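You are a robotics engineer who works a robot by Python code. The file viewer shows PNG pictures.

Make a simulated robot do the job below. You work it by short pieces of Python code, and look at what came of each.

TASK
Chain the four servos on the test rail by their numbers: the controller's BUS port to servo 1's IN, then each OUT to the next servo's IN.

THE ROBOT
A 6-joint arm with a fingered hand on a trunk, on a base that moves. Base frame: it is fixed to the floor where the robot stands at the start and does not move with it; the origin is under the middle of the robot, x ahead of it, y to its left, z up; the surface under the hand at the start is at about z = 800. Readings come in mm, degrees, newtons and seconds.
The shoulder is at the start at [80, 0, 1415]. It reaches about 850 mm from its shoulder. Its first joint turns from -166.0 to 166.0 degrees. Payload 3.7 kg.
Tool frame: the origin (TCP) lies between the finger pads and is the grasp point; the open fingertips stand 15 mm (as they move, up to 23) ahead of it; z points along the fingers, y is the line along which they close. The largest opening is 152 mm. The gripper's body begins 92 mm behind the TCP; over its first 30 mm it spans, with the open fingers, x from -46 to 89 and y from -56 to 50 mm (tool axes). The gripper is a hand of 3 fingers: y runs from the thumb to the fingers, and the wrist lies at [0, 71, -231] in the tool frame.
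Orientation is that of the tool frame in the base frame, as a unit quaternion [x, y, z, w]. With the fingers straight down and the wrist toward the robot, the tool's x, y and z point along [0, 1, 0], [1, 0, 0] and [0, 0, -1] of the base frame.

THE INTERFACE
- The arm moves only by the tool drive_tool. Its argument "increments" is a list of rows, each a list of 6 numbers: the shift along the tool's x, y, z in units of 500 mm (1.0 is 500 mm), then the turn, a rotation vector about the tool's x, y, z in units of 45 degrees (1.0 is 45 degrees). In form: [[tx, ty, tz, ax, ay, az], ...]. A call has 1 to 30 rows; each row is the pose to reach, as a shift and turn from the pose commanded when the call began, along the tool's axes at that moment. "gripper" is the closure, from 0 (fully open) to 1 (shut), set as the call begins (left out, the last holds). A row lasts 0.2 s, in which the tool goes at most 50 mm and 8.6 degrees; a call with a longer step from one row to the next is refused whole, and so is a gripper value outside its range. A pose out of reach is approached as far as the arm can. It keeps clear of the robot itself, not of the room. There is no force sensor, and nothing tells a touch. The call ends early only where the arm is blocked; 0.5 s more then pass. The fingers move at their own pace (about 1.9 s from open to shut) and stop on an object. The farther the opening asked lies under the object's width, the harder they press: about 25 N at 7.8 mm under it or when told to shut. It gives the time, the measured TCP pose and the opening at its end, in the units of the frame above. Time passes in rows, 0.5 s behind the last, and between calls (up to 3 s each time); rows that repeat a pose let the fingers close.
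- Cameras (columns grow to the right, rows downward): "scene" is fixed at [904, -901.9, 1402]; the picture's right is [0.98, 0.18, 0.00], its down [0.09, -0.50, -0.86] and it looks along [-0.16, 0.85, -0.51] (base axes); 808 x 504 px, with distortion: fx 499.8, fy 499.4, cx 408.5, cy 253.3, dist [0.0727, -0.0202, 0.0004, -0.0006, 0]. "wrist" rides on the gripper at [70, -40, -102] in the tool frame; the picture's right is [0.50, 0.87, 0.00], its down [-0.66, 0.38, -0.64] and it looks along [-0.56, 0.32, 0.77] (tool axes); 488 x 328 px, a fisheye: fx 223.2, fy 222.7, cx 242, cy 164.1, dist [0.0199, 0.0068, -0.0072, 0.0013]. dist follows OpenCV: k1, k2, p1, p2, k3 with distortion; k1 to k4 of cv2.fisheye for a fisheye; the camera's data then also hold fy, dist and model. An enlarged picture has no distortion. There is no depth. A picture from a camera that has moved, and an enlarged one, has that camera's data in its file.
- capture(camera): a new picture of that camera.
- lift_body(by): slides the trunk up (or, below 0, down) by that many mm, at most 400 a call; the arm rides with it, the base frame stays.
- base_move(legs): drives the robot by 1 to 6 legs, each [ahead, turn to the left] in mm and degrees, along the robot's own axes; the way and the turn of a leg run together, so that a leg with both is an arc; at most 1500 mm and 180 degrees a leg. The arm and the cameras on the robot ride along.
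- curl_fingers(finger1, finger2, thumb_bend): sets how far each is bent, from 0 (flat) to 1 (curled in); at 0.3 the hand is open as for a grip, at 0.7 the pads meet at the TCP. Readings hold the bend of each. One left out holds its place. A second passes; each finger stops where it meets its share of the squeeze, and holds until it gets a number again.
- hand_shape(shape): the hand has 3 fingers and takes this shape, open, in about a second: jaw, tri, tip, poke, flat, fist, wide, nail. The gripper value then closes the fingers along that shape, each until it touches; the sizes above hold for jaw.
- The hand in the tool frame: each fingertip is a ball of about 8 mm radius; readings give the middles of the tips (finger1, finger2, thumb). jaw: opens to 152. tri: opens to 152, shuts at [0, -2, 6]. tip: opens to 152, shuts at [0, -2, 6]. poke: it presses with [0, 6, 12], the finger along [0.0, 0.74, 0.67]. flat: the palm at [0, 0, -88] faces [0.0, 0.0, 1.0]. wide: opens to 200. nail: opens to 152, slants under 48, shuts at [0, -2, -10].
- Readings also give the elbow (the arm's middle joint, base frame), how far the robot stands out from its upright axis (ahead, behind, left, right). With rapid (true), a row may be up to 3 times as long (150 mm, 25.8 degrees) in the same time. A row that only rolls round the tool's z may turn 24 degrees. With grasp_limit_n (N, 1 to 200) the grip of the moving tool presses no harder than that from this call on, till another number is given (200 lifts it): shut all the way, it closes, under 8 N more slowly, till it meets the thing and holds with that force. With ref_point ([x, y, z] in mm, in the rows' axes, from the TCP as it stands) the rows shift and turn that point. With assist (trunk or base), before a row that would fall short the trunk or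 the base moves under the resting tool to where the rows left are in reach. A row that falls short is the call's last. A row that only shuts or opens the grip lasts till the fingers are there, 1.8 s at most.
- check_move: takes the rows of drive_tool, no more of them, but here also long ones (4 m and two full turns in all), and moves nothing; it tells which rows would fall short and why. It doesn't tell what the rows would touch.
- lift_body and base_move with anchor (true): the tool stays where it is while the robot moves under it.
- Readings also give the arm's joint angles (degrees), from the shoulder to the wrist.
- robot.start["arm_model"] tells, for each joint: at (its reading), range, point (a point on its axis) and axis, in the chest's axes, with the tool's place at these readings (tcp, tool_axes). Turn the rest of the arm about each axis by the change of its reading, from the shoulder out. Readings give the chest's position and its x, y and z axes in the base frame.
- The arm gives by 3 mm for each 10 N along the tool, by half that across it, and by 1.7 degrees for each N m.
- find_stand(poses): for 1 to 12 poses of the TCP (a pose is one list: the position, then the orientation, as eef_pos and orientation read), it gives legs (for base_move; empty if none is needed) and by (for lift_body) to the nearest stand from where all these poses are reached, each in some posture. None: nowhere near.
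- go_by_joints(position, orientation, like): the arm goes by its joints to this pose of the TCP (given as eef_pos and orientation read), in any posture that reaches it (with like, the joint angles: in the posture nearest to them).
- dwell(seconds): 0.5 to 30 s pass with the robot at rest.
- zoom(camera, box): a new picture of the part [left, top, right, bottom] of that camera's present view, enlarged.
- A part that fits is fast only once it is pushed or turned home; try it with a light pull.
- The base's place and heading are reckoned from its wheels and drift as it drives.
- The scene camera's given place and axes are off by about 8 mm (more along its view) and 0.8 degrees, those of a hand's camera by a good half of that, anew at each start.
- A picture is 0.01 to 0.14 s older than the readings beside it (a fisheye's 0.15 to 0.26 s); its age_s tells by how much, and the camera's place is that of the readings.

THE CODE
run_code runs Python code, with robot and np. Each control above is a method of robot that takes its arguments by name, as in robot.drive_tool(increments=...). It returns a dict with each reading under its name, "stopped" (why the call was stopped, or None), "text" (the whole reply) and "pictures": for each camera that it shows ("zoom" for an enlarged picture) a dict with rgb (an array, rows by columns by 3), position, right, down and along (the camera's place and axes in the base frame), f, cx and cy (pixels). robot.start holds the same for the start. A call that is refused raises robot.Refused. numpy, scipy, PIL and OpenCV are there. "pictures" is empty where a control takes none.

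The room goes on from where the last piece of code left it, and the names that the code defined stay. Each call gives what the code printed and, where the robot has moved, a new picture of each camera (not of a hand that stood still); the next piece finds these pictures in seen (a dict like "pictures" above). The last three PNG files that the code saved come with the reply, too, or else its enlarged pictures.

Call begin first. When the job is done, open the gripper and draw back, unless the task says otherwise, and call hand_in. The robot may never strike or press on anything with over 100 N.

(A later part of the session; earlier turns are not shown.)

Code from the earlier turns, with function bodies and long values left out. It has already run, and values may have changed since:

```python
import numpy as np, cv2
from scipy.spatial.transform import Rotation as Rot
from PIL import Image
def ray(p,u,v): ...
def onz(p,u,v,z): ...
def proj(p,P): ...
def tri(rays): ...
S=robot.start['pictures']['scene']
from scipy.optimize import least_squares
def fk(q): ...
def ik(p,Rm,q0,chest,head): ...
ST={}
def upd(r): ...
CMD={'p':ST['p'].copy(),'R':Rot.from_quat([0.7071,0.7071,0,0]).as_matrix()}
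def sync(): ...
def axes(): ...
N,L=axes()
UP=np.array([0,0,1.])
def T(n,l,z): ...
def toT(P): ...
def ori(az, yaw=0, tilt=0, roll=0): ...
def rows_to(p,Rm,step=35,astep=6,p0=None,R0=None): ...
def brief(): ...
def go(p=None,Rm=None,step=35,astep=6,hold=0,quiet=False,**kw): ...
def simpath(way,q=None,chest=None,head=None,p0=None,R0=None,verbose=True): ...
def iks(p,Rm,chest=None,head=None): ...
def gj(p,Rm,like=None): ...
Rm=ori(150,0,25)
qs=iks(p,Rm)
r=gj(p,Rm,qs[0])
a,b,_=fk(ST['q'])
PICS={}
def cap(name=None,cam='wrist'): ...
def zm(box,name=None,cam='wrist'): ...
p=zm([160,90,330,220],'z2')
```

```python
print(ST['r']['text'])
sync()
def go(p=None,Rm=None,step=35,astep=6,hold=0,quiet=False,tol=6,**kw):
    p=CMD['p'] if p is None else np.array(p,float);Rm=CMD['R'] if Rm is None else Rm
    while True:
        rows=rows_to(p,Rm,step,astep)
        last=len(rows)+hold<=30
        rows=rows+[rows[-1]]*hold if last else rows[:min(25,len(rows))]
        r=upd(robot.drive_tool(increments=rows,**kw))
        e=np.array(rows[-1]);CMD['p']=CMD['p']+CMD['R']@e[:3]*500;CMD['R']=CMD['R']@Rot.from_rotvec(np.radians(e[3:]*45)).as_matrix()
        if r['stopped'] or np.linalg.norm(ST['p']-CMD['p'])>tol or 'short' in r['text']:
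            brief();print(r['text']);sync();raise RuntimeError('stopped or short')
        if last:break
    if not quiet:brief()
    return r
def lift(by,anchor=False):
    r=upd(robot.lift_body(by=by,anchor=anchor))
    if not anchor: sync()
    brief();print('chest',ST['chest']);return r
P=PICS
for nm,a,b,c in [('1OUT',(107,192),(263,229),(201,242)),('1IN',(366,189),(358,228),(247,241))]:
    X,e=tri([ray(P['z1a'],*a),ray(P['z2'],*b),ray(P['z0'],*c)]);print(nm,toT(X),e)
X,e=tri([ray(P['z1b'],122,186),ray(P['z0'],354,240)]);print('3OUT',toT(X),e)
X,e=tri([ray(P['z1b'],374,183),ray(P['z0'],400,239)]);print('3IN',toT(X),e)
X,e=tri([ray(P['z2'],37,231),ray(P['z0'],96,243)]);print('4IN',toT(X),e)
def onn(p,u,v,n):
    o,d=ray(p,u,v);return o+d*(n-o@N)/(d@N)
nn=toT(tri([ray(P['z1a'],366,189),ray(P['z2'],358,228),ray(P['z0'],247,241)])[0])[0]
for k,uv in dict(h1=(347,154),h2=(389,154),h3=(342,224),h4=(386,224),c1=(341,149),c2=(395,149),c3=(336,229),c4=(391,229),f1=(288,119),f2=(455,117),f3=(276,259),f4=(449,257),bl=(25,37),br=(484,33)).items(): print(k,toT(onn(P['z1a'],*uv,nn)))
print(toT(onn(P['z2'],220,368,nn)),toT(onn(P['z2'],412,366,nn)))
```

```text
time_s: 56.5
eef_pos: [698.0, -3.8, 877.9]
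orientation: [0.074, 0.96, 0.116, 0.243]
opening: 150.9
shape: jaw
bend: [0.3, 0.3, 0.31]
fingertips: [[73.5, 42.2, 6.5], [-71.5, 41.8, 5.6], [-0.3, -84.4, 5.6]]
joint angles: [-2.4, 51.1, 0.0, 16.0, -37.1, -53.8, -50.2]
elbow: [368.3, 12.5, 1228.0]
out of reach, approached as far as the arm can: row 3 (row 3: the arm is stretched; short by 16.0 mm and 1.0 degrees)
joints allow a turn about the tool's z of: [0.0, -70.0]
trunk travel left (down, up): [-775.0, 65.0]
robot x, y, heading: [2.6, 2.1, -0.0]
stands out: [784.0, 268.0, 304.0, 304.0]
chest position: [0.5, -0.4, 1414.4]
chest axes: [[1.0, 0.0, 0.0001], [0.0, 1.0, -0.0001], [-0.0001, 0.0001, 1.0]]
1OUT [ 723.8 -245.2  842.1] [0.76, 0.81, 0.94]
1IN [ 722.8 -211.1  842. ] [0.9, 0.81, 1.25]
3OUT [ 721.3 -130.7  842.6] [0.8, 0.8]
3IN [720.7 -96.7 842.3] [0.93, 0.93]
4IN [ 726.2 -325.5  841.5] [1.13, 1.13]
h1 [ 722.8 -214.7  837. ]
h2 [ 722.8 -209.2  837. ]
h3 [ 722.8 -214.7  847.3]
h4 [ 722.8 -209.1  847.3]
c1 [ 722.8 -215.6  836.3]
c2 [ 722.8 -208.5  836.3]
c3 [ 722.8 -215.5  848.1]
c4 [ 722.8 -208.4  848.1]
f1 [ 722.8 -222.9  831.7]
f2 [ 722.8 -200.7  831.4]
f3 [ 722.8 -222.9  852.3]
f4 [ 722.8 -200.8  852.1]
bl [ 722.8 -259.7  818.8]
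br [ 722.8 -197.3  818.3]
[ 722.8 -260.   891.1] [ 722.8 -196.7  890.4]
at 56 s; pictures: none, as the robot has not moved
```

```python
go(T(600,-250,920),ori(150,0,25))
lift(-110,anchor=True)
from scipy.ndimage import map_coordinates,gaussian_filter
def gray(p): return p['rgb'].astype(float).mean(2)
def refine_quad(g,c,rng=8,pol=-1,trim=0.15):
    # c: 4x2 corners; pol -1: bright inside
    cen=c.mean(0);lines=[];qual=[]
    for i in range(4):
        a,b=c[i],c[(i+1)%4];d=(b-a)/np.linalg.norm(b-a);nrm=np.array([-d[1],d[0]])
        if nrm@((a+b)/2-cen)<0:nrm=-nrm
        s=np.arange(-rng,rng+.01,.25);pts=[];st=[]
        for t in np.linspace(trim,1-trim,15):
            q=a+(b-a)*t;xy=q[None]+s[:,None]*nrm
            if xy.min()<1 or xy[:,0].max()>g.shape[1]-2 or xy[:,1].max()>g.shape[0]-2: return None
            v=map_coordinates(g,[xy[:,1],xy[:,0]],order=1);gr=pol*np.gradient(v,.25)
            k=int(np.argmax(gr));w=np.clip(gr-0.5*gr[k],0,None)*(abs(s-s[k])<2.5)
            pts.append(q+nrm*(w@s)/max(w.sum(),1e-9));st.append(gr[k])
        pts=np.array(pts);m=pts.mean(0);u,sv,vt=np.linalg.svd(pts-m);nl=vt[1]
        lines.append(np.r_[nl,-nl@m]);qual.append((sv[1]/np.sqrt(len(pts)),min(st)))
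    out=[]
    for i in range(4):
        x=np.cross(lines[i-1],lines[i]);out.append(x[:2]/x[2])
    return np.array(out),max(q[0] for q in qual),min(q[1] for q in qual)
def find_squares(p):
    g=gaussian_filter(gray(p),0.7);res=[]
    for thr in (70,100,130):
        m=(g>thr).astype(np.uint8)
        cs,h=cv2.findContours(m,cv2.RETR_CCOMP,cv2.CHAIN_APPROX_NONE)
        if h is None:continue
        for i,c in enumerate(cs):
            if h[0,i,3]>=0 or h[0,i,2]<0:continue
            A=cv2.contourArea(c)
            if A<300:continue
            ap=cv2.approxPolyDP(c,0.04*cv2.arcLength(c,True),True)
            if len(ap)!=4:continue
            k=h[0,i,2];hs=[]
            while k>=0: hs.append(cv2.contourArea(cs[k]));k=h[0,k,0]
            hs=[x for x in hs if x>0.01*A]
            if len(hs)!=1 or not 0.07<hs[0]/A<0.25:continue
            q=ap[:,0].astype(float)
            if any(np.linalg.norm(q.mean(0)-r.mean(0))<8 for r in res):continue
            o=refine_quad(g,q,4)
            if o is None:continue
            o=refine_quad(g,o[0],3)
            if o and o[1]<0.4:res.append(o[0])
    return res
for k in ('z0','z1','z1a','z1b','z2'):
    for q in find_squares(PICS[k]): print(k,toT(onn(PICS[k],*q.mean(0),722.8)))
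# robot base / column from the scene picture
for z in (250,300,350,400):
    print(z,[onz(S,*uv,z)[:2] for uv in [(66,435),(205,345),(150,483),(100,475)]],[onz(S,*uv,z)[:2] for uv in [(90,428),(127,430),(172,371)]])
```

```text
tcp(T) [ 601.9 -249.4  918.6] err [ 1.9  0.6 -1.4] 0.17 deg q [ -2.   35.1   0.   59.7 -31.3 -81.9 -70.4] open 150.9
tcp(T) [ 602.6 -250.4  920. ] err [ 2.6 -0.4  0. ] 0.23 deg q [  -2.    38.3    0.    78.1  -31.5 -100.2  -81.6] open 150.9
chest [   0.1    1.  1305.4]
z1 [ 722.8 -245.7  842.4]
z1 [ 722.8 -131.4  841. ]
z1 [ 722.8 -212.   841.9]
z1a [ 722.8 -245.6  842.5]
z1a [ 722.8 -211.9  842.1]
z1b [ 722.8 -131.2  841.2]
z1b [722.8 -96.9 840.7]
z2 [ 722.8 -245.4  841.4]
z2 [ 722.8 -211.4  840.9]
250 [array([-199.4, -113.8]), array([-26.3, 290.3]), array([ 116.4, -210.5]), array([ -21.4, -209.6])] [array([-153. ,  -82.8]), array([-48.3, -73.2]), array([-62.6, 157.6])]
300 [array([-151.6, -148.1]), array([ 14. , 238.5]), array([ 150.6, -240.5]), array([  18.8, -239.6])] [array([-107.1, -118.3]), array([  -6.9, -109.2]), array([-20.7, 111.7])]
350 [array([-103.7, -182.3]), array([ 54.4, 186.8]), array([ 184.8, -270.5]), array([  59. , -269.7])] [array([ -61.2, -153.9]), array([  34.4, -145.1]), array([21.3, 65.7])]
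400 [array([ -55.8, -216.5]), array([ 94.8, 135. ]), array([ 219. , -300.6]), array([  99.1, -299.7])] [array([ -15.4, -189.4]), array([  75.7, -181.1]), array([63.2, 19.7])]
at 60 s; pictures: scene, wrist
```

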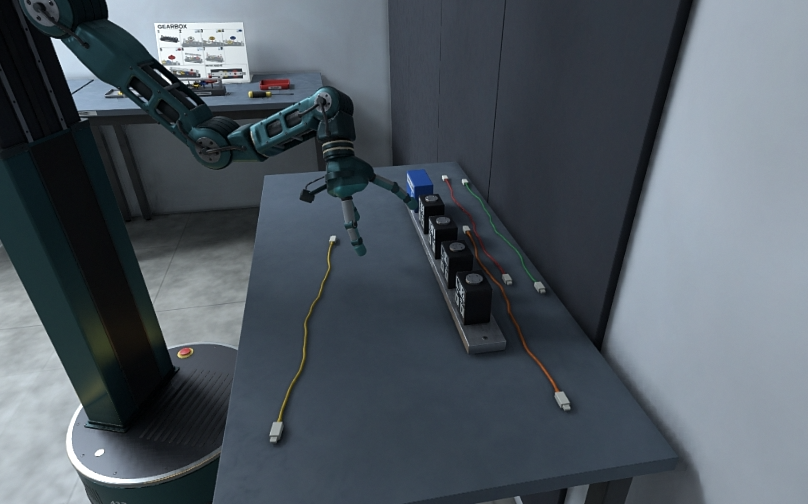

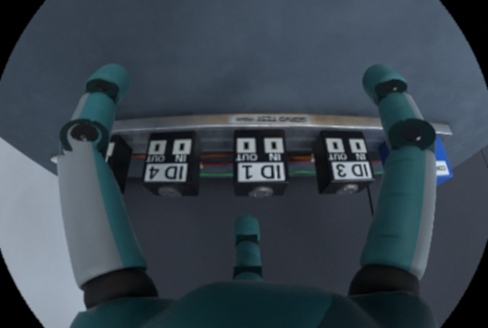

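```python
sync()
PORT0={'BUS':(718,12),'3IN':(720.7,-96.7),'3OUT':(721.3,-130.7),'1IN':(722.8,-211.1),'1OUT':(723.8,-245.2),'4IN':(726,-325.5),'4OUT':(727,-359.5),'2IN':(729,-440),'2OUT':(730,-474)}
PORT={k:T(a,b,842) for k,(a,b) in PORT0.items()}
GROUPS=[['BUS'],['3IN','3OUT'],['1IN','1OUT'],['4IN','4OUT'],['2IN','2OUT']]
def slim(p): return {k:v for k,v in p.items() if k!='rgb'}
OBS=[];VID=[0]
def observe(groups=GROUPS,store=OBS):
    w=cap();VID[0]+=1;got=[]
    for gp in groups:
        c=np.mean([PORT[k] for k in gp],0);uv=proj(w,c)[0];dist=np.linalg.norm(c-w['position'])
        h=max(20,223*42/dist)
        if not(h+20<uv[0]<488-h-20 and h<uv[1]<328-h) or dist>420:continue
        p=zm([uv[0]-h,uv[1]-h,uv[0]+h,uv[1]+h])
        for q in find_squares(p):
            ds={k:np.linalg.norm(np.cross(PORT[k]-p['position'],ray(p,*q.mean(0))[1])) for k in PORT}
            k=min(ds,key=ds.get)
            if ds[k]<(25 if k=='BUS' else 14) and k in gp:
                store.append(dict(k=k,q=q,cam=slim(p),w=slim(w),view=VID[0]));got.append(k)
    return got
def handpts(p,Rm,tips=None):
    tips=np.array(ST['r']['fingertips']) if tips is None else np.array(tips)
    pts=np.r_[tips,[[70,-40,-102],[0,0,-92]]]
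    return toT(p+pts@Rm.T)
views=[((600,-250,920),(150,0,25,0)),((600,-200,900),(150,30,30,0)),((600,-100,890),(150,25,35,0)),((600,-30,900),(150,0,30,0)),((590,-60,910),(150,-30,30,0)),((600,-170,930),(150,0,25,30)),((600,-220,920),(150,0,30,-25)),((610,-280,960),(150,0,10,0)),((600,-330,900),(150,-30,30,0)),((610,-400,890),(150,-10,35,0)),((590,-370,900),(150,25,30,0)),((560,-250,900),(150,0,45,0))]
way=[(T(*a),ori(*b)) for a,b in views]
for p_,R_ in way:
    h=handpts(p_,R_);print(h[:,0].max().round(),h[:,2].min().round(),end=' | ')
print();simpath(way)
```

```text
677.0 896.0 | 664.0 873.0 | 664.0 860.0 | 675.0 873.0 | 655.0 883.0 | 677.0 874.0 | 675.0 865.0 | 693.0 946.0 | 665.0 873.0 | 680.0 860.0 | 657.0 873.0 | 623.0 865.0 | 
  sim [ 600. -250.  920.] q [  -1.8   37.9    0.    78.8  -31.5 -100.4  -82. ] worst 0.0 jump 1
  sim [ 600. -200.  900.] q [  -0.1   30.3    0.    87.   -15.6  -86.3 -105.1] worst 0.0 jump 6
  sim [ 600. -100.  890.] q [-12.6  22.6   0.   96.1 -21.5 -89.6 -88.3] worst 0.0 jump 6
  sim [600. -30. 900.] q [ -28.7   29.2    0.    89.   -37.4 -111.3  -59.3] worst 0.0 jump 8
  sim [590. -60. 910.] q [ -28.3   30.7    0.    81.8  -38.4 -115.   -32.5] worst 39.5 jump 7
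  sim [ 600. -170.  930.] q [   2.6   41.1    0.    74.8   -3.  -112.7  -76.7] worst 31.5 jump 9
  sim [ 600. -220.  920.] q [-15.3  27.5   0.   86.  -56.9 -91.7 -71.9] worst 0.0 jump 8
  sim [ 610. -280.  960.] q [  -1.3   56.3    0.    51.8  -37.1 -103.7  -87.2] worst 0.0 jump 15
  sim [ 600. -330.  900.] q [  2.1  44.1   0.   60.6 -35.  -99.9 -51.7] worst 0.0 jump 8
  sim [ 610. -400.  890.] q [ 12.4  45.6   0.   53.6 -27.  -75.6 -71.5] worst 0.0 jump 9
  sim [ 590. -370.  900.] q [  16.9   43.8    0.    61.1   -9.6  -71.8 -113.5] worst 0.0 jump 9
  sim [ 560. -250.  900.] q [  3.8  17.7   0.  101.6 -21.9 -85.5 -76. ] worst 0.0 jump 14
at 60 s; pictures: none, as the robot has not moved
```

```python
views[4]=((600,-80,890),(150,-15,38,0));views[5]=((610,-190,910),(150,0,30,22))
way=[(T(*a),ori(*b)) for a,b in views];simpath(way)
for p_,R_ in way:
    go(p_,R_,hold=2,quiet=True)
    print(toT(ST['p']-CMD['p']),observe())
```

```text
sim [ 600. -250.  920.] q [  -1.8   37.9    0.    78.8  -31.5 -100.4  -82. ] worst 0.0 jump 1
  sim [ 600. -200.  900.] q [  -0.1   30.3    0.    87.   -15.6  -86.3 -105.1] worst 0.0 jump 6
  sim [ 600. -100.  890.] q [-12.6  22.6   0.   96.1 -21.5 -89.6 -88.3] worst 0.0 jump 6
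  sim [600. -30. 900.] q [ -28.7   29.2    0.    89.   -37.4 -111.3  -59.3] worst 0.0 jump 8
  sim [600. -80. 890.] q [ -25.9   25.8    0.    89.4  -39.2 -109.1  -43.8] worst 0.0 jump 5
  sim [ 610. -190.  910.] q [   1.5   37.5    0.    77.5   -9.  -104.5  -75.2] worst 0.0 jump 9
  sim [ 600. -220.  920.] q [-15.3  27.5   0.   86.  -56.9 -91.7 -71.9] worst 0.0 jump 8
  sim [ 610. -280.  960.] q [  -1.3   56.3    0.    51.8  -37.1 -103.7  -87.2] worst 0.0 jump 15
  sim [ 600. -330.  900.] q [  2.1  44.1   0.   60.6 -35.  -99.9 -51.7] worst 0.0 jump 8
  sim [ 610. -400.  890.] q [ 12.4  45.6   0.   53.6 -27.  -75.6 -71.5] worst 0.0 jump 9
  sim [ 590. -370.  900.] q [  16.9   43.8    0.    61.1   -9.6  -71.8 -113.5] worst 0.0 jump 9
  sim [ 560. -250.  900.] q [  3.8  17.7   0.  101.6 -21.9 -85.5 -76. ] worst 0.0 jump 14
[-0.4  0.5 -0.7] ['3OUT', '3IN', '1OUT', '1IN', '4OUT', '4IN']
[-0.6  0.2 -0.1] ['BUS', '3IN', '3OUT', '1IN', '1OUT', '4OUT']
[-0.4  0.  -1.4] ['BUS', '3IN', '3OUT']
[ 0.2  0.9 -0.1] ['BUS', '3OUT', '3IN', '4OUT']
[ 0.9  1.7 -0.7] ['BUS', '3OUT', '3IN', '1OUT', '1IN', '4IN']
[-1.1  1.7  0. ] ['BUS', '3OUT', '3IN', '1OUT', '1IN', '2OUT', '2IN']
[0.2 0.3 0.1] ['3IN', '3OUT', '1IN', '1OUT', '4IN', '4OUT']
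[0.  0.9 1.2] ['3OUT', '3IN', '1OUT', '1IN', '4OUT', '4IN', '2IN', '2OUT']
[-1.1  0.3 -0.6] ['1OUT', '4OUT', '4IN', '2OUT', '2IN']
[-0.2  0.1  0.4] ['4OUT', '4IN', '2OUT', '2IN']
[-1.4  0.6 -1.3] ['3IN', '3OUT', '1IN', '1OUT', '4IN', '4OUT', '2IN']
[-0.4  0.4 -0.6] ['3OUT', '3IN', '1OUT', '1IN', '4OUT', '4IN', '2IN']
at 79 s; pictures: scene, wrist, 139_zoom.png, 140_zoom.png, 141_zoom.png
```

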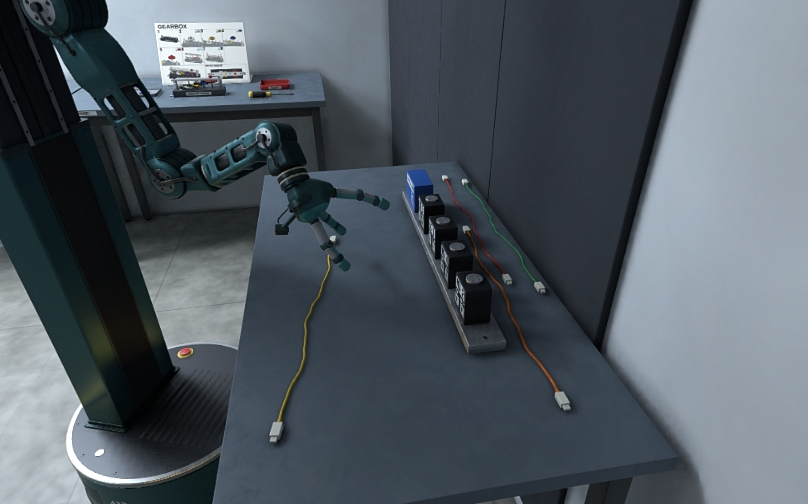

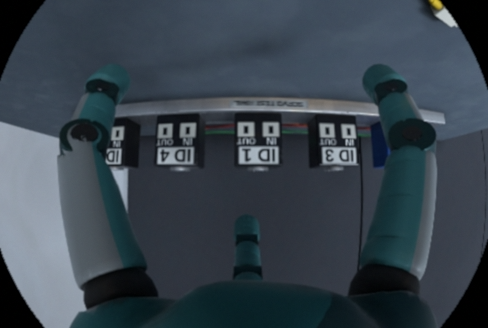

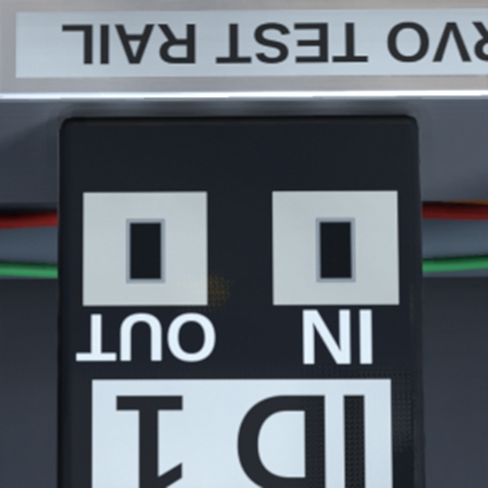

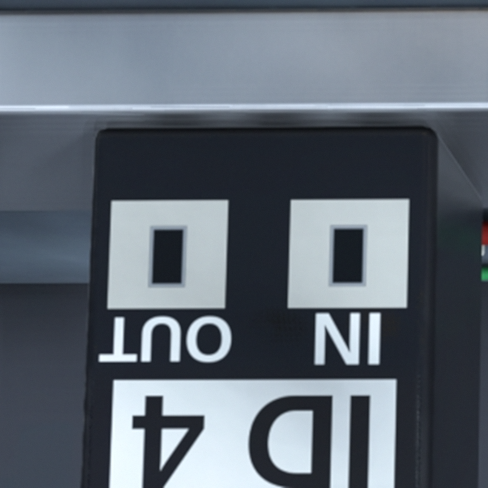

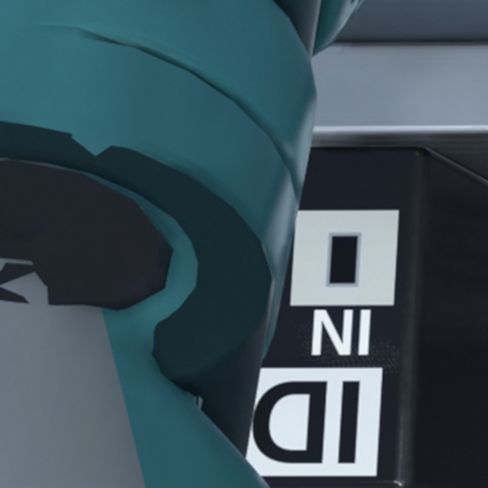

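```python
np.set_printoptions(precision=2,suppress=True,linewidth=160)
def camR(c):
    M=np.array([c['right'],c['down'],c['along']]).T;u,s,vt=np.linalg.svd(M);return u@vt
print(max(np.abs(camR(o['cam'])-camR(o['w'])).max() for o in OBS))
KEYS=list(PORT)
SG=np.array([[1,1],[1,-1],[-1,-1],[-1,1]])
def order(o):
    pr=proj(o['cam'],[PORT[o['k']]+L*11*a+UP*10.4*b for a,b in SG]);pr+=o['q'].mean(0)-pr.mean(0)
    o['qs']=np.array([o['q'][np.argmin(np.linalg.norm(o['q']-x,axis=1))] for x in pr])
for o in OBS:order(o)
vs=sorted({o['view'] for o in OBS})
def pinproj(c,pos,Rc,Pw):
    x=(Pw-pos)@Rc;return np.c_[c['f']*x[:,0]/x[:,2]+c['cx'],c['f']*x[:,1]/x[:,2]+c['cy']]
def unpack(x): return x[:3],x[3:6],x[6],x[7:9],x[9:36].reshape(9,3),x[36:].reshape(-1,6)
def resid(x,per=False):
    dt,dr,th,wh,PP,VV=unpack(x);Lv=np.array([-np.sin(th),np.cos(th),0]);out=[]
    for o in OBS:
        c=o['cam'];Rc=camR(c);v=VV[vs.index(o['view'])]
        Rv=Rot.from_rotvec(np.radians(v[3:])).as_matrix();tcp=c['tcp']
        pos=tcp+v[:3]+Rv@(c['position']+Rc@dt-tcp);Rc2=Rv@Rc@Rot.from_rotvec(np.radians(dr)).as_matrix()
        Pw=PP[KEYS.index(o['k'])]+SG[:,:1]*Lv*wh[0]+SG[:,1:]*UP*wh[1]
        out.append((pinproj(c,pos,Rc2,Pw)-o['qs']).ravel()/0.5)
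    if per:return out
    return np.r_[np.concatenate(out),(VV[:,:3]/0.4).ravel(),(VV[:,3:]/0.1).ravel(),dt/5,dr/0.6]
x0=np.r_[np.zeros(6),np.radians(22.3),11,10.4,np.array([PORT[k] for k in KEYS]).ravel(),np.zeros(6*len(vs))]
sol=least_squares(resid,x0,loss='soft_l1',x_scale='jac')
dt,dr,th,wh,PP,VV=unpack(sol.x)
cov=np.linalg.inv(sol.jac.T@sol.jac);sd=np.sqrt(np.diag(cov))
print('dt',dt,sd[:3],'dr',dr,sd[3:6],'th',np.degrees(th),'wh',wh*2)
print('rms',[round(float(np.sqrt((r**2).mean())*0.5),2) for r in resid(sol.x,True)])
print(VV.std(0));print(sd[9:12])
TH=th;N,L=axes()
for k,Pk in zip(KEYS,PP):print(k,toT(Pk))
```

```text
0.0
dt [-2.93  7.55  1.5 ] [0.67 1.14 0.79] dr [ 0.42 -0.21  0.23] [0.07 0.1  0.05] th 21.916518699141868 wh [22.31 20.73]
rms [0.19, 0.14, 0.24, 0.18, 0.2, 0.15, 0.22, 0.19, 0.3, 0.14, 0.24, 0.19, 0.13, 0.21, 0.42, 0.1, 0.18, 0.22, 0.13, 0.17, 0.19, 0.2, 0.1, 0.18, 0.22, 0.13, 0.15, 0.19, 0.17, 0.19, 0.11, 0.23, 0.19, 0.18, 0.22, 0.15, 0.19, 0.1, 0.21, 0.17, 0.22, 0.19, 0.19, 0.28, 0.24, 10.93, 0.24, 0.24, 0.21, 0.08, 0.26, 0.21, 0.11, 0.14, 0.16, 0.19, 0.13, 0.28, 0.33, 0.28, 0.23, 0.17, 0.19, 0.17, 0.18, 0.22, 0.2, 0.18, 0.15]
[0.62 0.64 0.4  0.1  0.05 0.08]
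[0.76 0.7  1.19]
BUS [724.45 -11.77 846.  ]
3IN [ 724.5  -109.54  846.02]
3OUT [ 724.48 -143.58  846.04]
1IN [ 724.46 -224.39  846.04]
1OUT [ 724.42 -258.43  846.05]
4IN [ 724.26 -339.23  846.11]
4OUT [ 724.26 -373.28  846.1 ]
2IN [ 724.   -453.99  846.21]
2OUT [ 724.   -488.05  846.21]
at 79 s; pictures: none, as the robot has not moved
```

```python
bad=[i for i,r_ in enumerate(resid(sol.x,True)) if np.sqrt((r_**2).mean())*0.5>1];OBS[:]=[o for i,o in enumerate(OBS) if i not in bad]
sol=least_squares(resid,sol.x,loss='soft_l1',x_scale='jac');dt,dr,th,wh,PP,VV=unpack(sol.x)
HE={'dt':dt.copy(),'dr':dr.copy()};print(HE)
PORT={k:Pk.copy() for k,Pk in zip(KEYS,PP)};WH=wh.copy()
d=PORT['BUS']-PORT['2OUT'];TH=np.arctan2(-d[0],d[1]);N,L=axes();print(np.degrees(TH),{k:toT(v) for k,v in PORT.items()})
def fix(p):
    if p.get('fixed'):return p
    q=dict(p);Rc=camR(p);q['position']=p['position']+Rc@HE['dt'];R2=Rc@Rot.from_rotvec(np.radians(HE['dr'])).as_matrix()
    q['right'],q['down'],q['along']=R2.T;q['fixed']=True;return q
def look(P,half=30,name=None):
    w=fix(cap());uv=proj(w,P)[0];h=max(20,223*half/np.linalg.norm(P-w['position']))
    u=np.clip(uv[0],h,488-h);v=np.clip(uv[1],h,328-h)
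    p=fix(zm([u-h,v-h,u+h,v+h]))
    if name:PICS[name]=p
    return p
way=[(T(520,-150,920),ori(150,45,25)),(T(515,-70,870),ori(150,90,10))]
simpath(way)
```

```text
{'dt': array([-2.94,  7.61,  1.48]), 'dr': array([ 0.42, -0.2 ,  0.23])}
21.871576350429144 {'BUS': array([724.46, -11.2 , 846.03]), '3IN': array([ 724.59, -108.98,  846.05]), '3OUT': array([ 724.59, -143.02,  846.07]), '1IN': array([ 724.62, -223.83,  846.07]), '1OUT': array([ 724.61, -257.87,  846.09]), '4IN': array([ 724.51, -338.67,  846.15]), '4OUT': array([ 724.53, -372.72,  846.15]), '2IN': array([ 724.36, -453.43,  846.25]), '2OUT': array([ 724.46, -487.54,  846.23])}
  sim [ 520. -150.  920.] q [  -2.86   20.98    0.    109.8   -12.54  -98.79 -121.81] worst 0.0 jump 8
  sim [515. -70. 870.] q [ -15.13   18.5     0.    103.79   -6.72  -86.99 -155.4 ] worst 0.0 jump 6
at 79 s; pictures: none, as the robot has not moved
```

```python
Y1=T(520,-70,808)
go(*way[0],hold=2);look(Y1,50,'ya')
go(*way[1],hold=2);look(Y1,45,'yb')
zm([318,225,348,255],'ys','scene')
```

```text
tcp(T) [ 520.32 -150.14  919.4 ] err [ 0.32 -0.14 -0.6 ] 0.40 deg q [  -3.1   21.2    0.   109.5  -13.   -98.7 -121.4] open 150.9
tcp(T) [516.13 -68.5  869.1 ] err [ 1.13  1.5  -0.9 ] 0.24 deg q [ -15.3   18.7    0.   103.3   -7.1  -86.9 -155.2] open 150.9
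at 83 s; pictures: scene, wrist, 145_zoom.png, 148_zoom.png, 149_zoom.png
```

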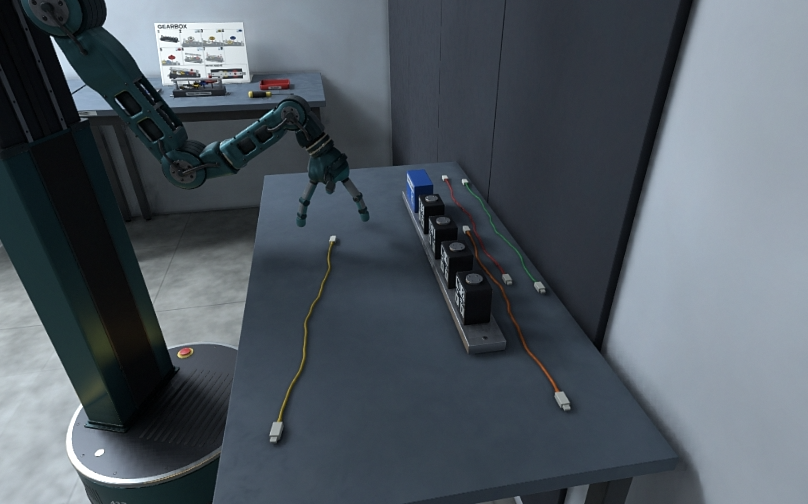

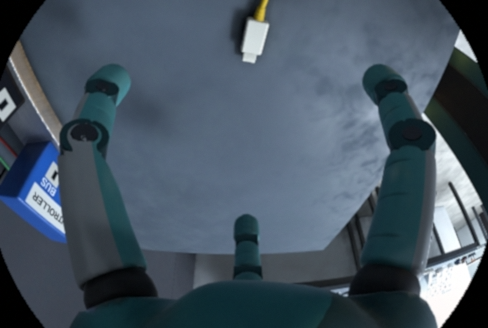

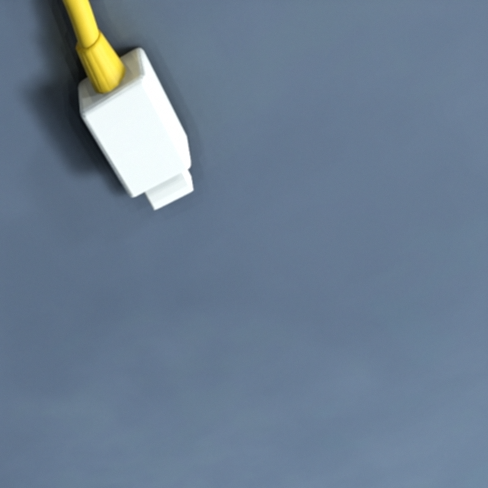

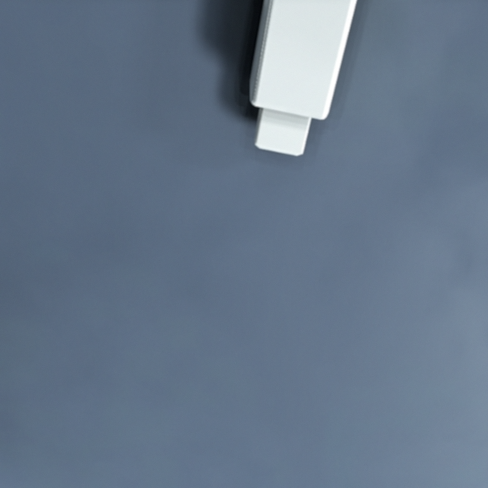

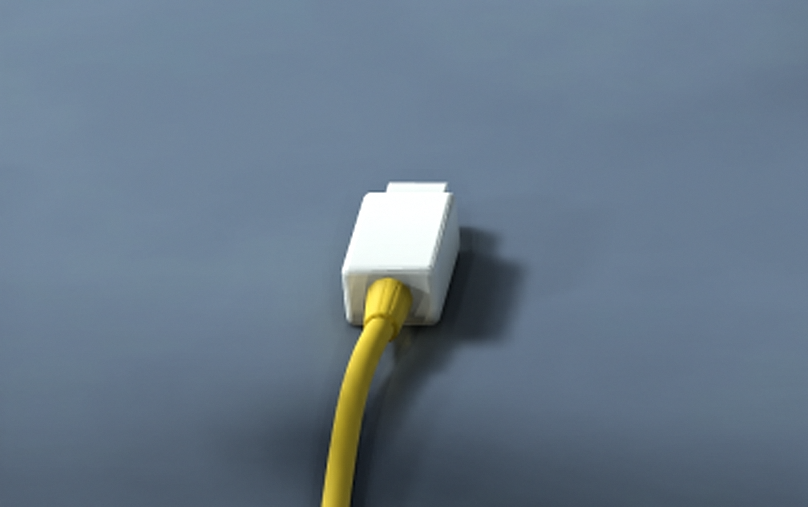

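```python
X,e=tri([ray(PICS['ya'],174,201),ray(PICS['yb'],279,152)]);print('nose tip top',toT(X),e)
Y1=X-L*22
look(Y1,32,'y1')
vw=[((510,-110,860),(150,80,5)),((550,-110,850),(150,20,10)),((560,-70,860),(150,-20,15))]
way=[(T(*a),ori(*b)) for a,b in vw];simpath(way)
for i,(p_,R_) in enumerate(way):
    print(handpts(p_,R_)[:,2].min())
go(*way[0],hold=2);look(Y1,32,'y2')
go(*way[1],hold=2);look(Y1,32,'y3')
```

```text
nose tip top [513.77 -94.88 809.25] [1.02, 1.02]
  sim [ 510. -110.  860.] q [ -13.68   17.8     0.    102.42  -15.76  -85.67 -150.33] worst 0.0 jump 5
  sim [ 550. -110.  850.] q [ -18.8    28.4     0.     82.63  -37.03 -104.17  -91.54] worst 0.0 jump 8
  sim [560. -70. 860.] q [ -24.34   33.84    0.     69.81  -33.63 -115.    -47.4 ] worst 34.1 jump 8
849.816007717449
836.2095217654308
842.7079896796963
tcp(T) [ 509.66 -109.87  859.8 ] err [-0.34  0.13 -0.2 ] 0.24 deg q [ -13.8   18.     0.   102.2  -16.1  -85.8 -150.1] open 150.9
tcp(T) [ 550.68 -109.42  848.7 ] err [ 0.68  0.58 -1.3 ] 0.31 deg q [ -18.9   28.8    0.    81.9  -37.2 -104.1  -91.4] open 150.9
at 87 s; pictures: scene, wrist, 152_zoom.png, 155_zoom.png, 158_zoom.png
```

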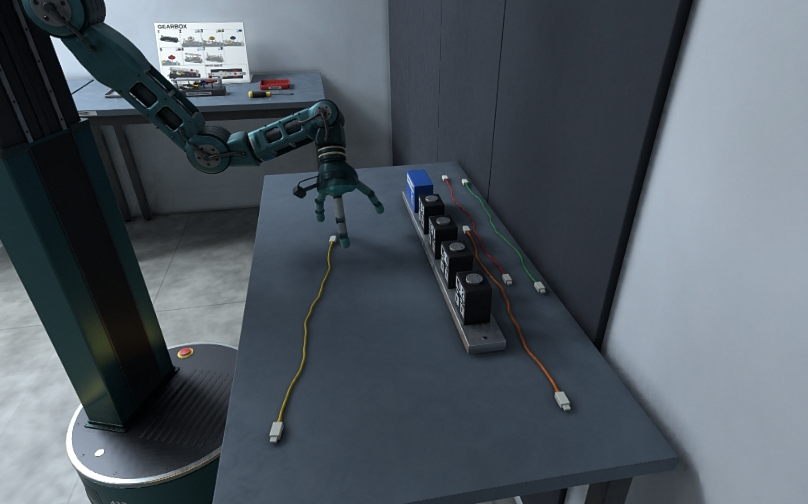

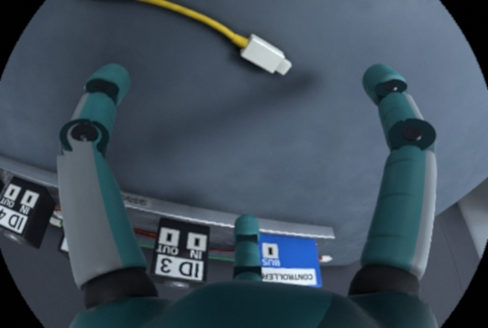

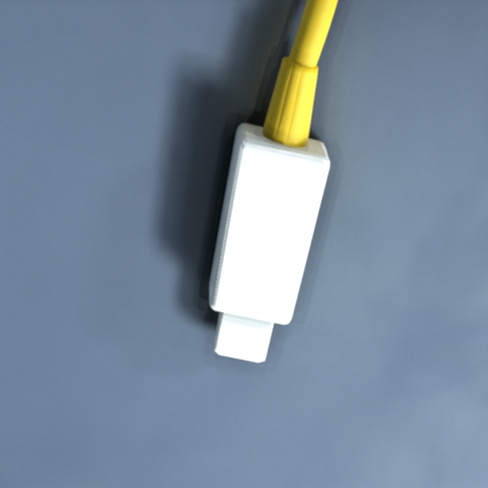

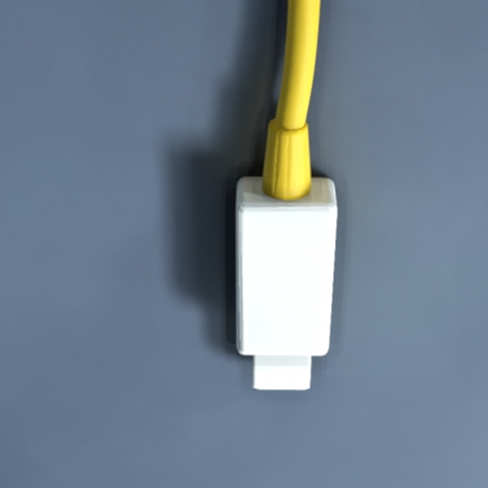

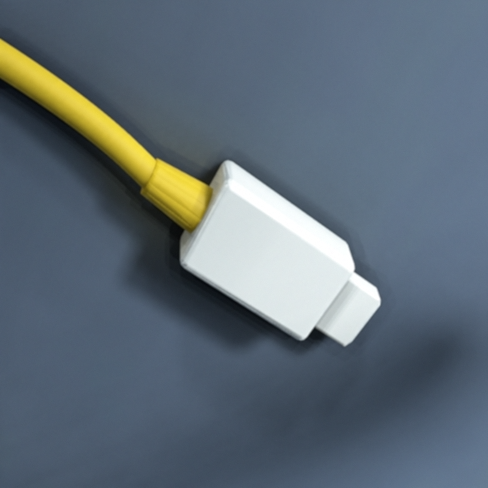

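```python
from scipy.spatial import ConvexHull
import itertools
DIM=dict(Lb=28,W=16,H=12,Ln=9,Wn=10,Hn=5)
def plug_parts(D):
    rb=1.1;dirs=np.array([d for d in itertools.product([0,1],repeat=3) if any(d)],float);dirs/=np.linalg.norm(dirs,axis=1)[:,None]
    B=np.array([np.array(s)*(np.array([D['Lb'],D['W'],D['H']])/2-rb+rb*d) for s in itertools.product([-1,1],repeat=3) for d in dirs])
    c=0.6;x0=D['Lb']/2-2;x1=D['Lb']/2+D['Ln']
    Nn=np.array([[x,sy*(D['Wn']/2-k),sz*(D['Hn']/2-k)] for x,k in((x0,0),(x1-c,0),(x1,c)) for sy in(-1,1) for sz in(-1,1)])
    return B,Nn
def pp(p,Pw): 
    x=(Pw-p['position'])@np.array([p['right'],p['down'],p['along']]).T
    return np.c_[p['f']*x[:,0]/x[:,2]+p['cx'],p['f']*x[:,1]/x[:,2]+p['cy']]
def sdist(poly,pts):
    h=ConvexHull(poly);return (pts@h.equations[:,:2].T+h.equations[:,2]).max(1)
def contour(p,seed,thr=None,rad=None):
    rgb=p['rgb'].astype(float);g=gaussian_filter(rgb.min(2),0.6)
    sat=gaussian_filter(rgb.max(2)-rgb.min(2),0.6)
    yy,xx=np.mgrid[:g.shape[0],:g.shape[1]]
    if thr is None:
        near=np.hypot(xx-seed[0],yy-seed[1])<(rad or 150)
        bgm=near&(rgb[...,2]>rgb[...,0]+8)&(rgb[...,1]<rgb[...,0]+35)&(g<140)
        bg=np.percentile(g[bgm],60) if bgm.sum()>50 else 90;thr=bg+28
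    m=((g>thr)&(sat<0.3*g+10)).astype(np.uint8);m=cv2.morphologyEx(m,cv2.MORPH_OPEN,np.ones((3,3)))
    n,lab,st,cen=cv2.connectedComponentsWithStats(m)
    if n<2:return np.zeros((0,2))
    sc=[(np.exp(-((xx[lab==i]-seed[0])**2+(yy[lab==i]-seed[1])**2)/(2*((rad or 150)/2)**2))*(g[lab==i]/255)**2).sum() if st[i,4]>40 else 0 for i in range(1,n)]
    mm=(lab==1+int(np.argmax(sc))).astype(np.uint8)
    c=max(cv2.findContours(mm,cv2.RETR_EXTERNAL,cv2.CHAIN_APPROX_NONE)[0],key=len)[:,0].astype(float)
    tg=np.roll(c,-4,0)-np.roll(c,4,0);tg/=np.linalg.norm(tg,axis=1)[:,None]+1e-9;nr=np.c_[tg[:,1],-tg[:,0]]
    if map_coordinates(mm.astype(float),[(c+3*nr)[:,1],(c+3*nr)[:,0]],order=0).mean()>0.5:nr=-nr
    out=[];s=np.arange(-4,3.01,.25)
    for a,b in list(zip(c,nr))[::2]:
        o=a+5*b
        if min(o)<3 or o[0]>g.shape[1]-4 or o[1]>g.shape[0]-4:continue
        col=rgb[int(round(o[1])),int(round(o[0]))]
        if col.max()>50 and (col[0]>col[2]+15 or (col[1]>col[0]+28 and col[1]>col[2]-8)):continue  # cable or finger
        xy=a+s[:,None]*b;v=map_coordinates(g,[xy[:,1],xy[:,0]],order=1);gr=-np.gradient(v);w=np.clip(gr-0.5*gr.max(),0,None)
        if w.sum()>0:out.append(a+b*(w@s)/w.sum())
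    return np.array(out)
def sil_res(p,C,c,Rp,D):
    B,Nn=plug_parts(D)
    return np.minimum(sdist(pp(p,c+B@Rp.T),C),sdist(pp(p,c+Nn@Rp.T),C))
def plugR(yaw,roll=0,pitch=0):
    return Rot.from_euler('ZYX',[np.degrees(TH)+yaw,-pitch,roll],degrees=True).as_matrix()
def plug_ang(Rp):
    a=Rot.from_matrix(Rp).as_euler('ZYX',degrees=True);return np.array([(a[0]-np.degrees(TH)+180)%360-180,a[2],-a[1]])
def overlay(items,fn):
    ims=[]
    for p,C,c,Rp in items:
        im=np.ascontiguousarray(p['rgb'].copy())
        for part in plug_parts(DIM):
            q=pp(p,c+part@Rp.T);h=q[ConvexHull(q).vertices];cv2.polylines(im,[(h*16).astype(np.int32)],True,(255,0,0),1,cv2.LINE_AA,4)
        if C is not None:
            for a in C:cv2.circle(im,(int(round(a[0])),int(round(a[1]))),0,(0,255,0),-1)
        ims.append(im)
    H_=max(i.shape[0] for i in ims);Image.fromarray(np.hstack([np.pad(i,((0,H_-i.shape[0]),(0,0),(0,0))) for i in ims])).save(fn)
names=['ya','y1','y2','y3'];CS=[contour(PICS[k],pp(PICS[k],Y1[None])[0]) for k in names]
def f(x):
    D=dict(zip(DIM,x[4:10]));V=x[10:].reshape(-1,3)
    return np.r_[np.concatenate([sil_res(PICS[k],C,x[:3]+v,plugR(x[3]),D) for k,C,v in zip(names,CS,V)])/3,V.ravel()/0.6]
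s=least_squares(f,np.r_[Y1-UP*2,80,list(DIM.values()),np.zeros(12)],loss='soft_l1',f_scale=0.5)
print(toT(s.x[:3]),s.x[3],s.x[4:10],s.x[10:],np.median(abs(s.fun))*3)
DIM=dict(zip(DIM,s.x[4:10]))
overlay([(PICS[k],C,s.x[:3]+v,plugR(s.x[3])) for k,C,v in zip(names,CS,s.x[10:].reshape(-1,3))],'ov.png')
YC=s.x[:3].copy();YAW=s.x[3]
```

```text
[ 509.12 -113.2   805.9 ] 78.33869013520268 [23.67 13.36 10.82  8.06  8.87  3.74] [ 1.71 -0.33  0.33 -1.35  2.2  -4.78 -0.56 -0.12 -0.3   0.54  0.04  1.12] 0.7198571153147384
at 87 s; pictures: ov.png
```

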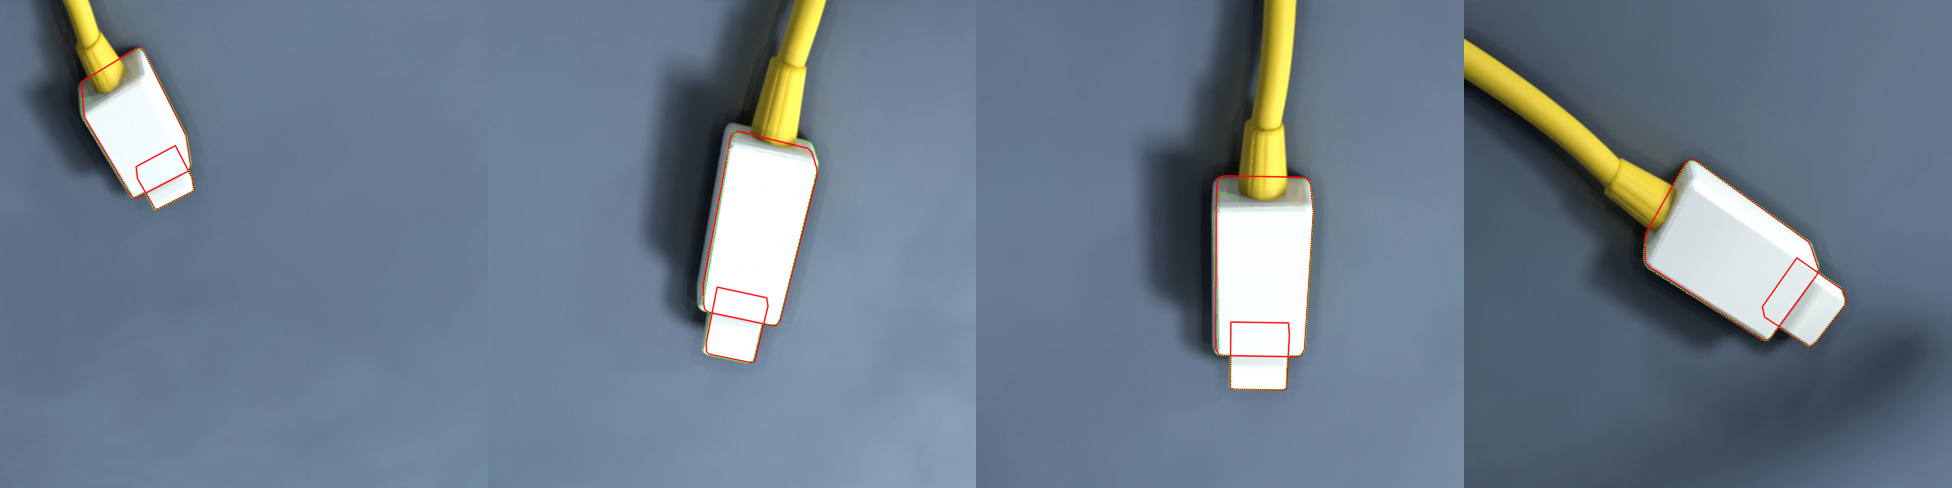

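```python
def contour(p,seed,rad=150):
    rgb=p['rgb'].astype(float);sm=gaussian_filter(rgb,(0.7,0.7,0));g=sm.min(2);ratio=g/(sm.max(2)+1e-6)
    yy,xx=np.mgrid[:g.shape[0],:g.shape[1]]
    near=np.hypot(xx-seed[0],yy-seed[1])<rad
    top=np.percentile(g[near],98)
    m=(((ratio>0.82)&(g>0.33*top))|((ratio>0.74)&(g>0.62*top))).astype(np.uint8);m=cv2.morphologyEx(m,cv2.MORPH_OPEN,np.ones((3,3)))
    n,lab,st,cen=cv2.connectedComponentsWithStats(m)
    if n<2:return np.zeros((0,2))
    wgt=np.exp(-((xx-seed[0])**2+(yy-seed[1])**2)/(2*(rad/2)**2))*(g/255)**2
    sc=np.bincount(lab.ravel(),wgt.ravel())[1:]
    mm=(lab==1+int(np.argmax(sc))).astype(np.uint8)
    c=max(cv2.findContours(mm,cv2.RETR_EXTERNAL,cv2.CHAIN_APPROX_NONE)[0],key=len)[:,0].astype(float)
    tg=np.roll(c,-4,0)-np.roll(c,4,0);tg/=np.linalg.norm(tg,axis=1)[:,None]+1e-9;nr=np.c_[tg[:,1],-tg[:,0]]
    if map_coordinates(mm.astype(float),[(c+3*nr)[:,1],(c+3*nr)[:,0]],order=0).mean()>0.5:nr=-nr
    out=[];s=np.arange(-3,3.01,.25)
    for a,b in list(zip(c,nr))[::2]:
        o=a+6*b
        if min(o)<3 or o[0]>g.shape[1]-4 or o[1]>g.shape[0]-4:continue
        col=sm[int(round(o[1])),int(round(o[0]))]
        if col[0]>col[2]+10 or (col[1]>1.35*col[0]+3 and col[1]>0.9*col[2]):continue  # cable or finger
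        xy=a+s[:,None]*b;v=map_coordinates(g,[xy[:,1],xy[:,0]],order=1);gr=-np.gradient(v,.25);w=np.clip(gr-0.5*gr.max(),0,None)
        if gr.max()>8:out.append(a+b*(w@s)/w.sum())
    return np.array(out)
CS=[contour(PICS[k],pp(PICS[k],YC[None])[0]) for k in names]
def f(x):
    D=dict(zip(DIM,x[4:10]));V=x[10:].reshape(-1,3)
    return np.r_[np.concatenate([sil_res(PICS[k],C,x[:3]+v,plugR(x[3]),D) for k,C,v in zip(names,CS,V)])/6,V.ravel()/0.6*0.5]
s=least_squares(f,np.r_[YC,YAW,list(DIM.values()),np.zeros(12)],loss='soft_l1',f_scale=0.5)
print(toT(s.x[:3]),s.x[3],s.x[4:10],s.x[10:],np.median(abs(s.fun))*6)
DIM=dict(zip(DIM,s.x[4:10]))
overlay([(PICS[k],C,s.x[:3]+v,plugR(s.x[3])) for k,C,v in zip(names,CS,s.x[10:].reshape(-1,3))],'ov.png')
YC=s.x[:3].copy();YAW=s.x[3]
```

```text
[ 509.68 -113.18  805.87] 78.8001753428022 [23.94 13.94  9.89  7.68  8.74  4.65] [ 1.38 -0.47  0.02 -0.4   0.33  0.29 -0.92 -0.13 -0.57  0.32  0.22  0.14] 0.20824244030126238
at 87 s; pictures: ov.png
```

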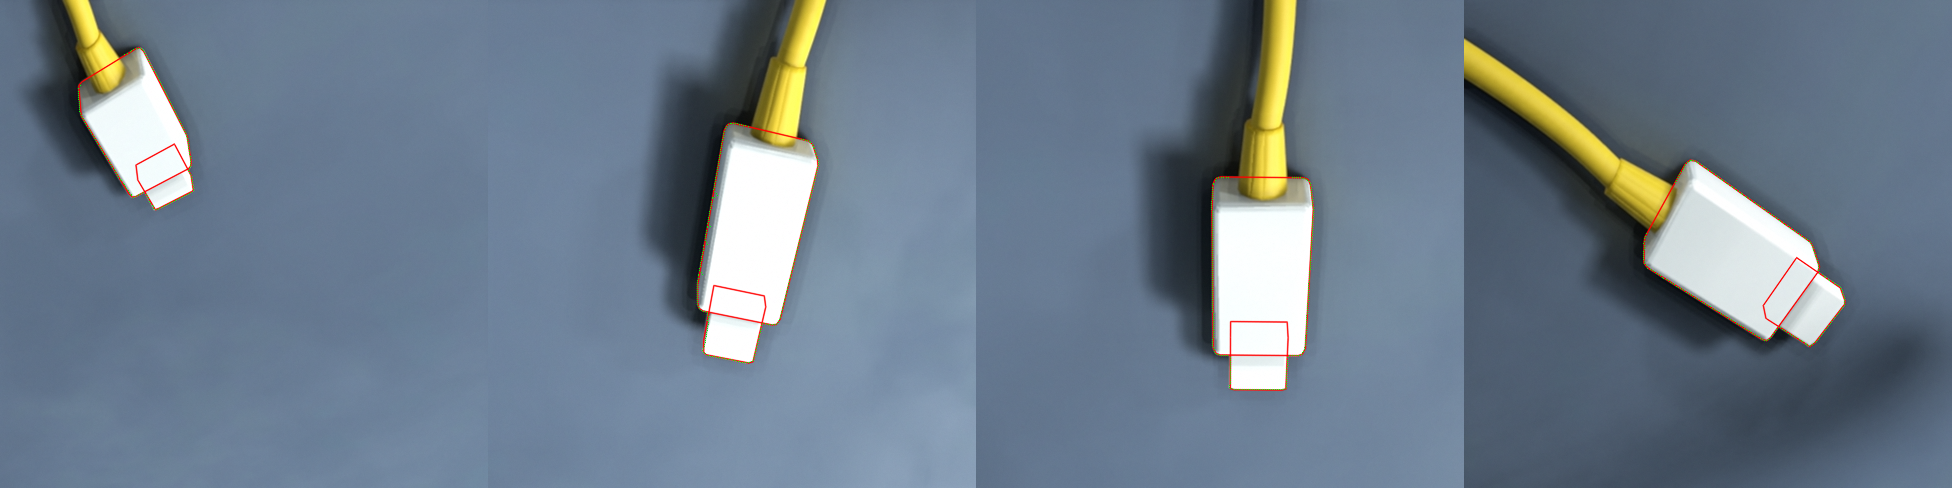

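```python
ZT=800.9
go(T(520,-150,880),ori(150,0,22))
def curl(**kw):
    r=upd(robot.curl_fingers(**kw));print('tips',r['fingertips'],r['bend']);return r
for b in (0.55,0.62,0.64,0.66,0.68):
    curl(finger1=b,finger2=0.05,thumb_bend=b)
curl(finger1=0.66,finger2=0.05,thumb_bend=0.66)
zm([270,140,410,260],'fs','scene')
zm([180,80,320,220],'fw')
```

```text
tcp(T) [ 521.03 -149.45  879.7 ] err [ 1.03  0.55 -0.3 ] 0.29 deg q [ -13.5   21.2    0.   100.2  -36.6 -112.1  -78.3] open 150.9
tips [[38.3, 21.5, 9.9], [-96.9, 56.6, -11.1], [0.3, -45.5, 10.1]] [0.5, 0.06, 0.37]
tips [[20.8, 12.1, 5.9], [-96.9, 56.6, -11.1], [0.1, -24.6, 7.1]] [0.62, 0.06, 0.62]
tips [[17.1, 10.0, 7.2], [-96.9, 56.6, -11.1], [0.0, -19.8, 7.1]] [0.64, 0.06, 0.64]
tips [[13.3, 7.9, 5.9], [-96.9, 56.6, -11.1], [0.1, -16.0, 7.0]] [0.66, 0.06, 0.66]
tips [[10.1, 4.9, 6.0], [-96.9, 56.6, -11.1], [0.1, -11.7, 6.5]] [0.68, 0.06, 0.68]
tips [[12.6, 7.6, 6.0], [-96.9, 56.6, -11.1], [-0.5, -16.4, 6.9]] [0.66, 0.06, 0.66]
at 94 s; pictures: scene, wrist, 167_zoom.png, 168_zoom.png
```

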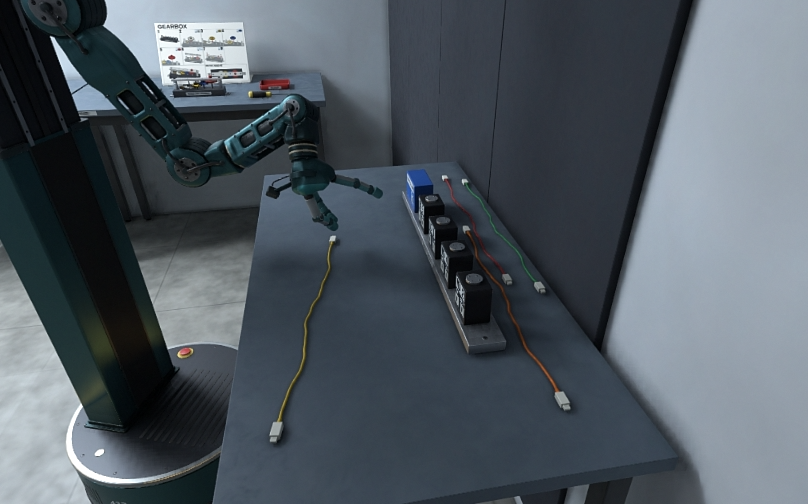

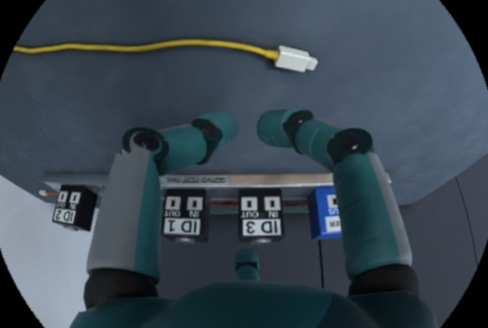

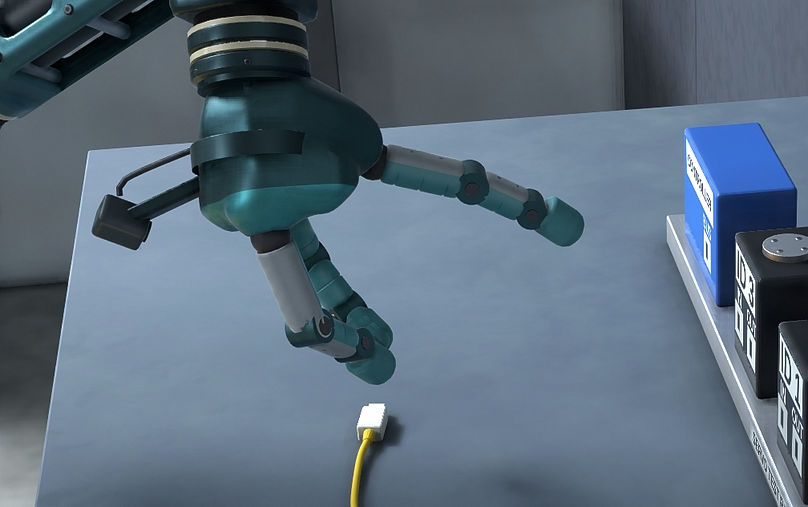

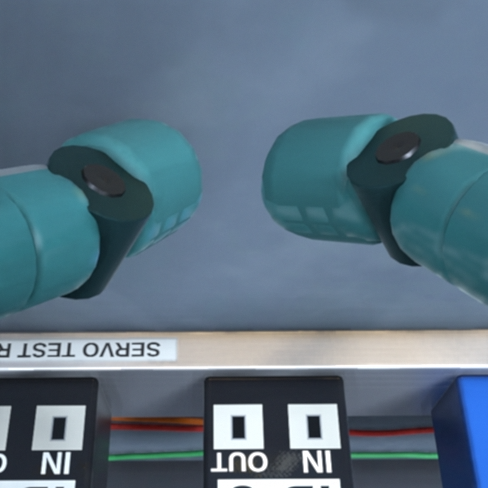

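```python
def tipt(b,which):
    r_=8+(0.70-b)*195;a=np.radians({'f1':30,'f2':150,'th':270}[which]);return np.array([r_*np.cos(a),r_*np.sin(a),6.3])
def teal_mask(p):
    c=gaussian_filter(p['rgb'].astype(float),(1,1,0));return (c[...,1]>1.3*c[...,0]+3)&(c[...,1]>0.88*c[...,2])
def tip_px(p):
    m=teal_mask(p);m[330:]=False;out=[]
    for side in(0,1):
        mm=m.copy()
        if side==0:mm[:,232:]=False
        else:mm[:,:232]=False
        ys,xs=np.nonzero(mm);x0=xs.max() if side==0 else xs.min();sel=abs(xs-x0)<50
        out+= [xs[sel].mean(),ys[sel].mean()]
    return np.array(out)
TILT=28
Rm=ori(150,78.8,TILT);mid=(tipt(.66,'f1')+tipt(.66,'th'))/2
base=T(580,-130,0)
simpath([(base+UP*(ZT+20)-Rm@mid,Rm)])
go(base+UP*(ZT+60)-Rm@mid,Rm);go(base+UP*(ZT+16)-Rm@mid,Rm,step=15,hold=2)
for h in (14,12,11,10,9,8,7,6,5):
    go(base+UP*(ZT+h)-Rm@mid,Rm,hold=1,quiet=True)
    p=zm([180,80,320,220]);tp=np.array(ST['r']['fingertips'])
    print(h,'tcp err',toT(ST['p']-CMD['p']),'tipz',(ST['p']+tp[[0,2]]@ST['R'].T)[:,2]-ZT,tip_px(p))
go(base+UP*(ZT+40)-Rm@mid,Rm,step=10)
```

```text
sim [ 580.78 -126.06  830.17] q [  -1.54   29.16    0.     74.05    9.98  -70.48 -151.09] worst 0.0 jump 9
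tcp(T) [ 580.35 -125.96  868.6 ] err [-0.43  0.1  -1.57] 0.18 deg q [  -1.6   30.4    0.    80.6    9.5  -78.  -149.5] open 12.3
tcp(T) [ 580.13 -124.9   824.5 ] err [-0.65  1.16 -1.67] 0.18 deg q [  -1.7   29.1    0.    73.1    9.9  -69.4 -151. ] open 12.3
14 tcp err [ 0.15  1.27 -0.37] tipz [14.3  13.13] [173.26 182.27 294.16 183.05]
12 tcp err [ 0.22  1.45 -1.07] tipz [11.6  10.43] [173.43 182.87 295.44 181.18]
11 tcp err [ 0.05  1.3  -0.27] tipz [11.4  10.95] [173.24 181.99 294.63 180.18]
10 tcp err [0.24 0.69 0.73] tipz [11.4   9.93] [173.52 184.4  294.45 181.43]
9 tcp err [-0.58 -0.27 -0.07] tipz [9.6  9.79] [158.64 183.63 293.63 183.12]
8 tcp err [-1.08 -0.18  0.43] tipz [8.9  9.44] [178.91 190.05 299.71 181.16]
7 tcp err [-0.17  1.82  1.93] tipz [ 9.42 10.68] [189.8  191.45 296.91 179.72]
6 tcp err [ 0.98 -0.15  2.23] tipz [8.39 9.96] [200.15 195.75 295.32 177.66]
5 tcp err [ 1.5  -0.46  4.23] tipz [ 9.29 10.18] [183.9  192.38 289.41 186.3 ]
tcp(T) [ 580.29 -125.29  848.6 ] err [-0.49  0.77 -1.57] 0.12 deg q [  -1.7   29.5    0.    77.7    9.5  -74.3 -150.1] open 12.3
at 107 s; pictures: scene, wrist, 185_zoom.png, 187_zoom.png, 189_zoom.png
```

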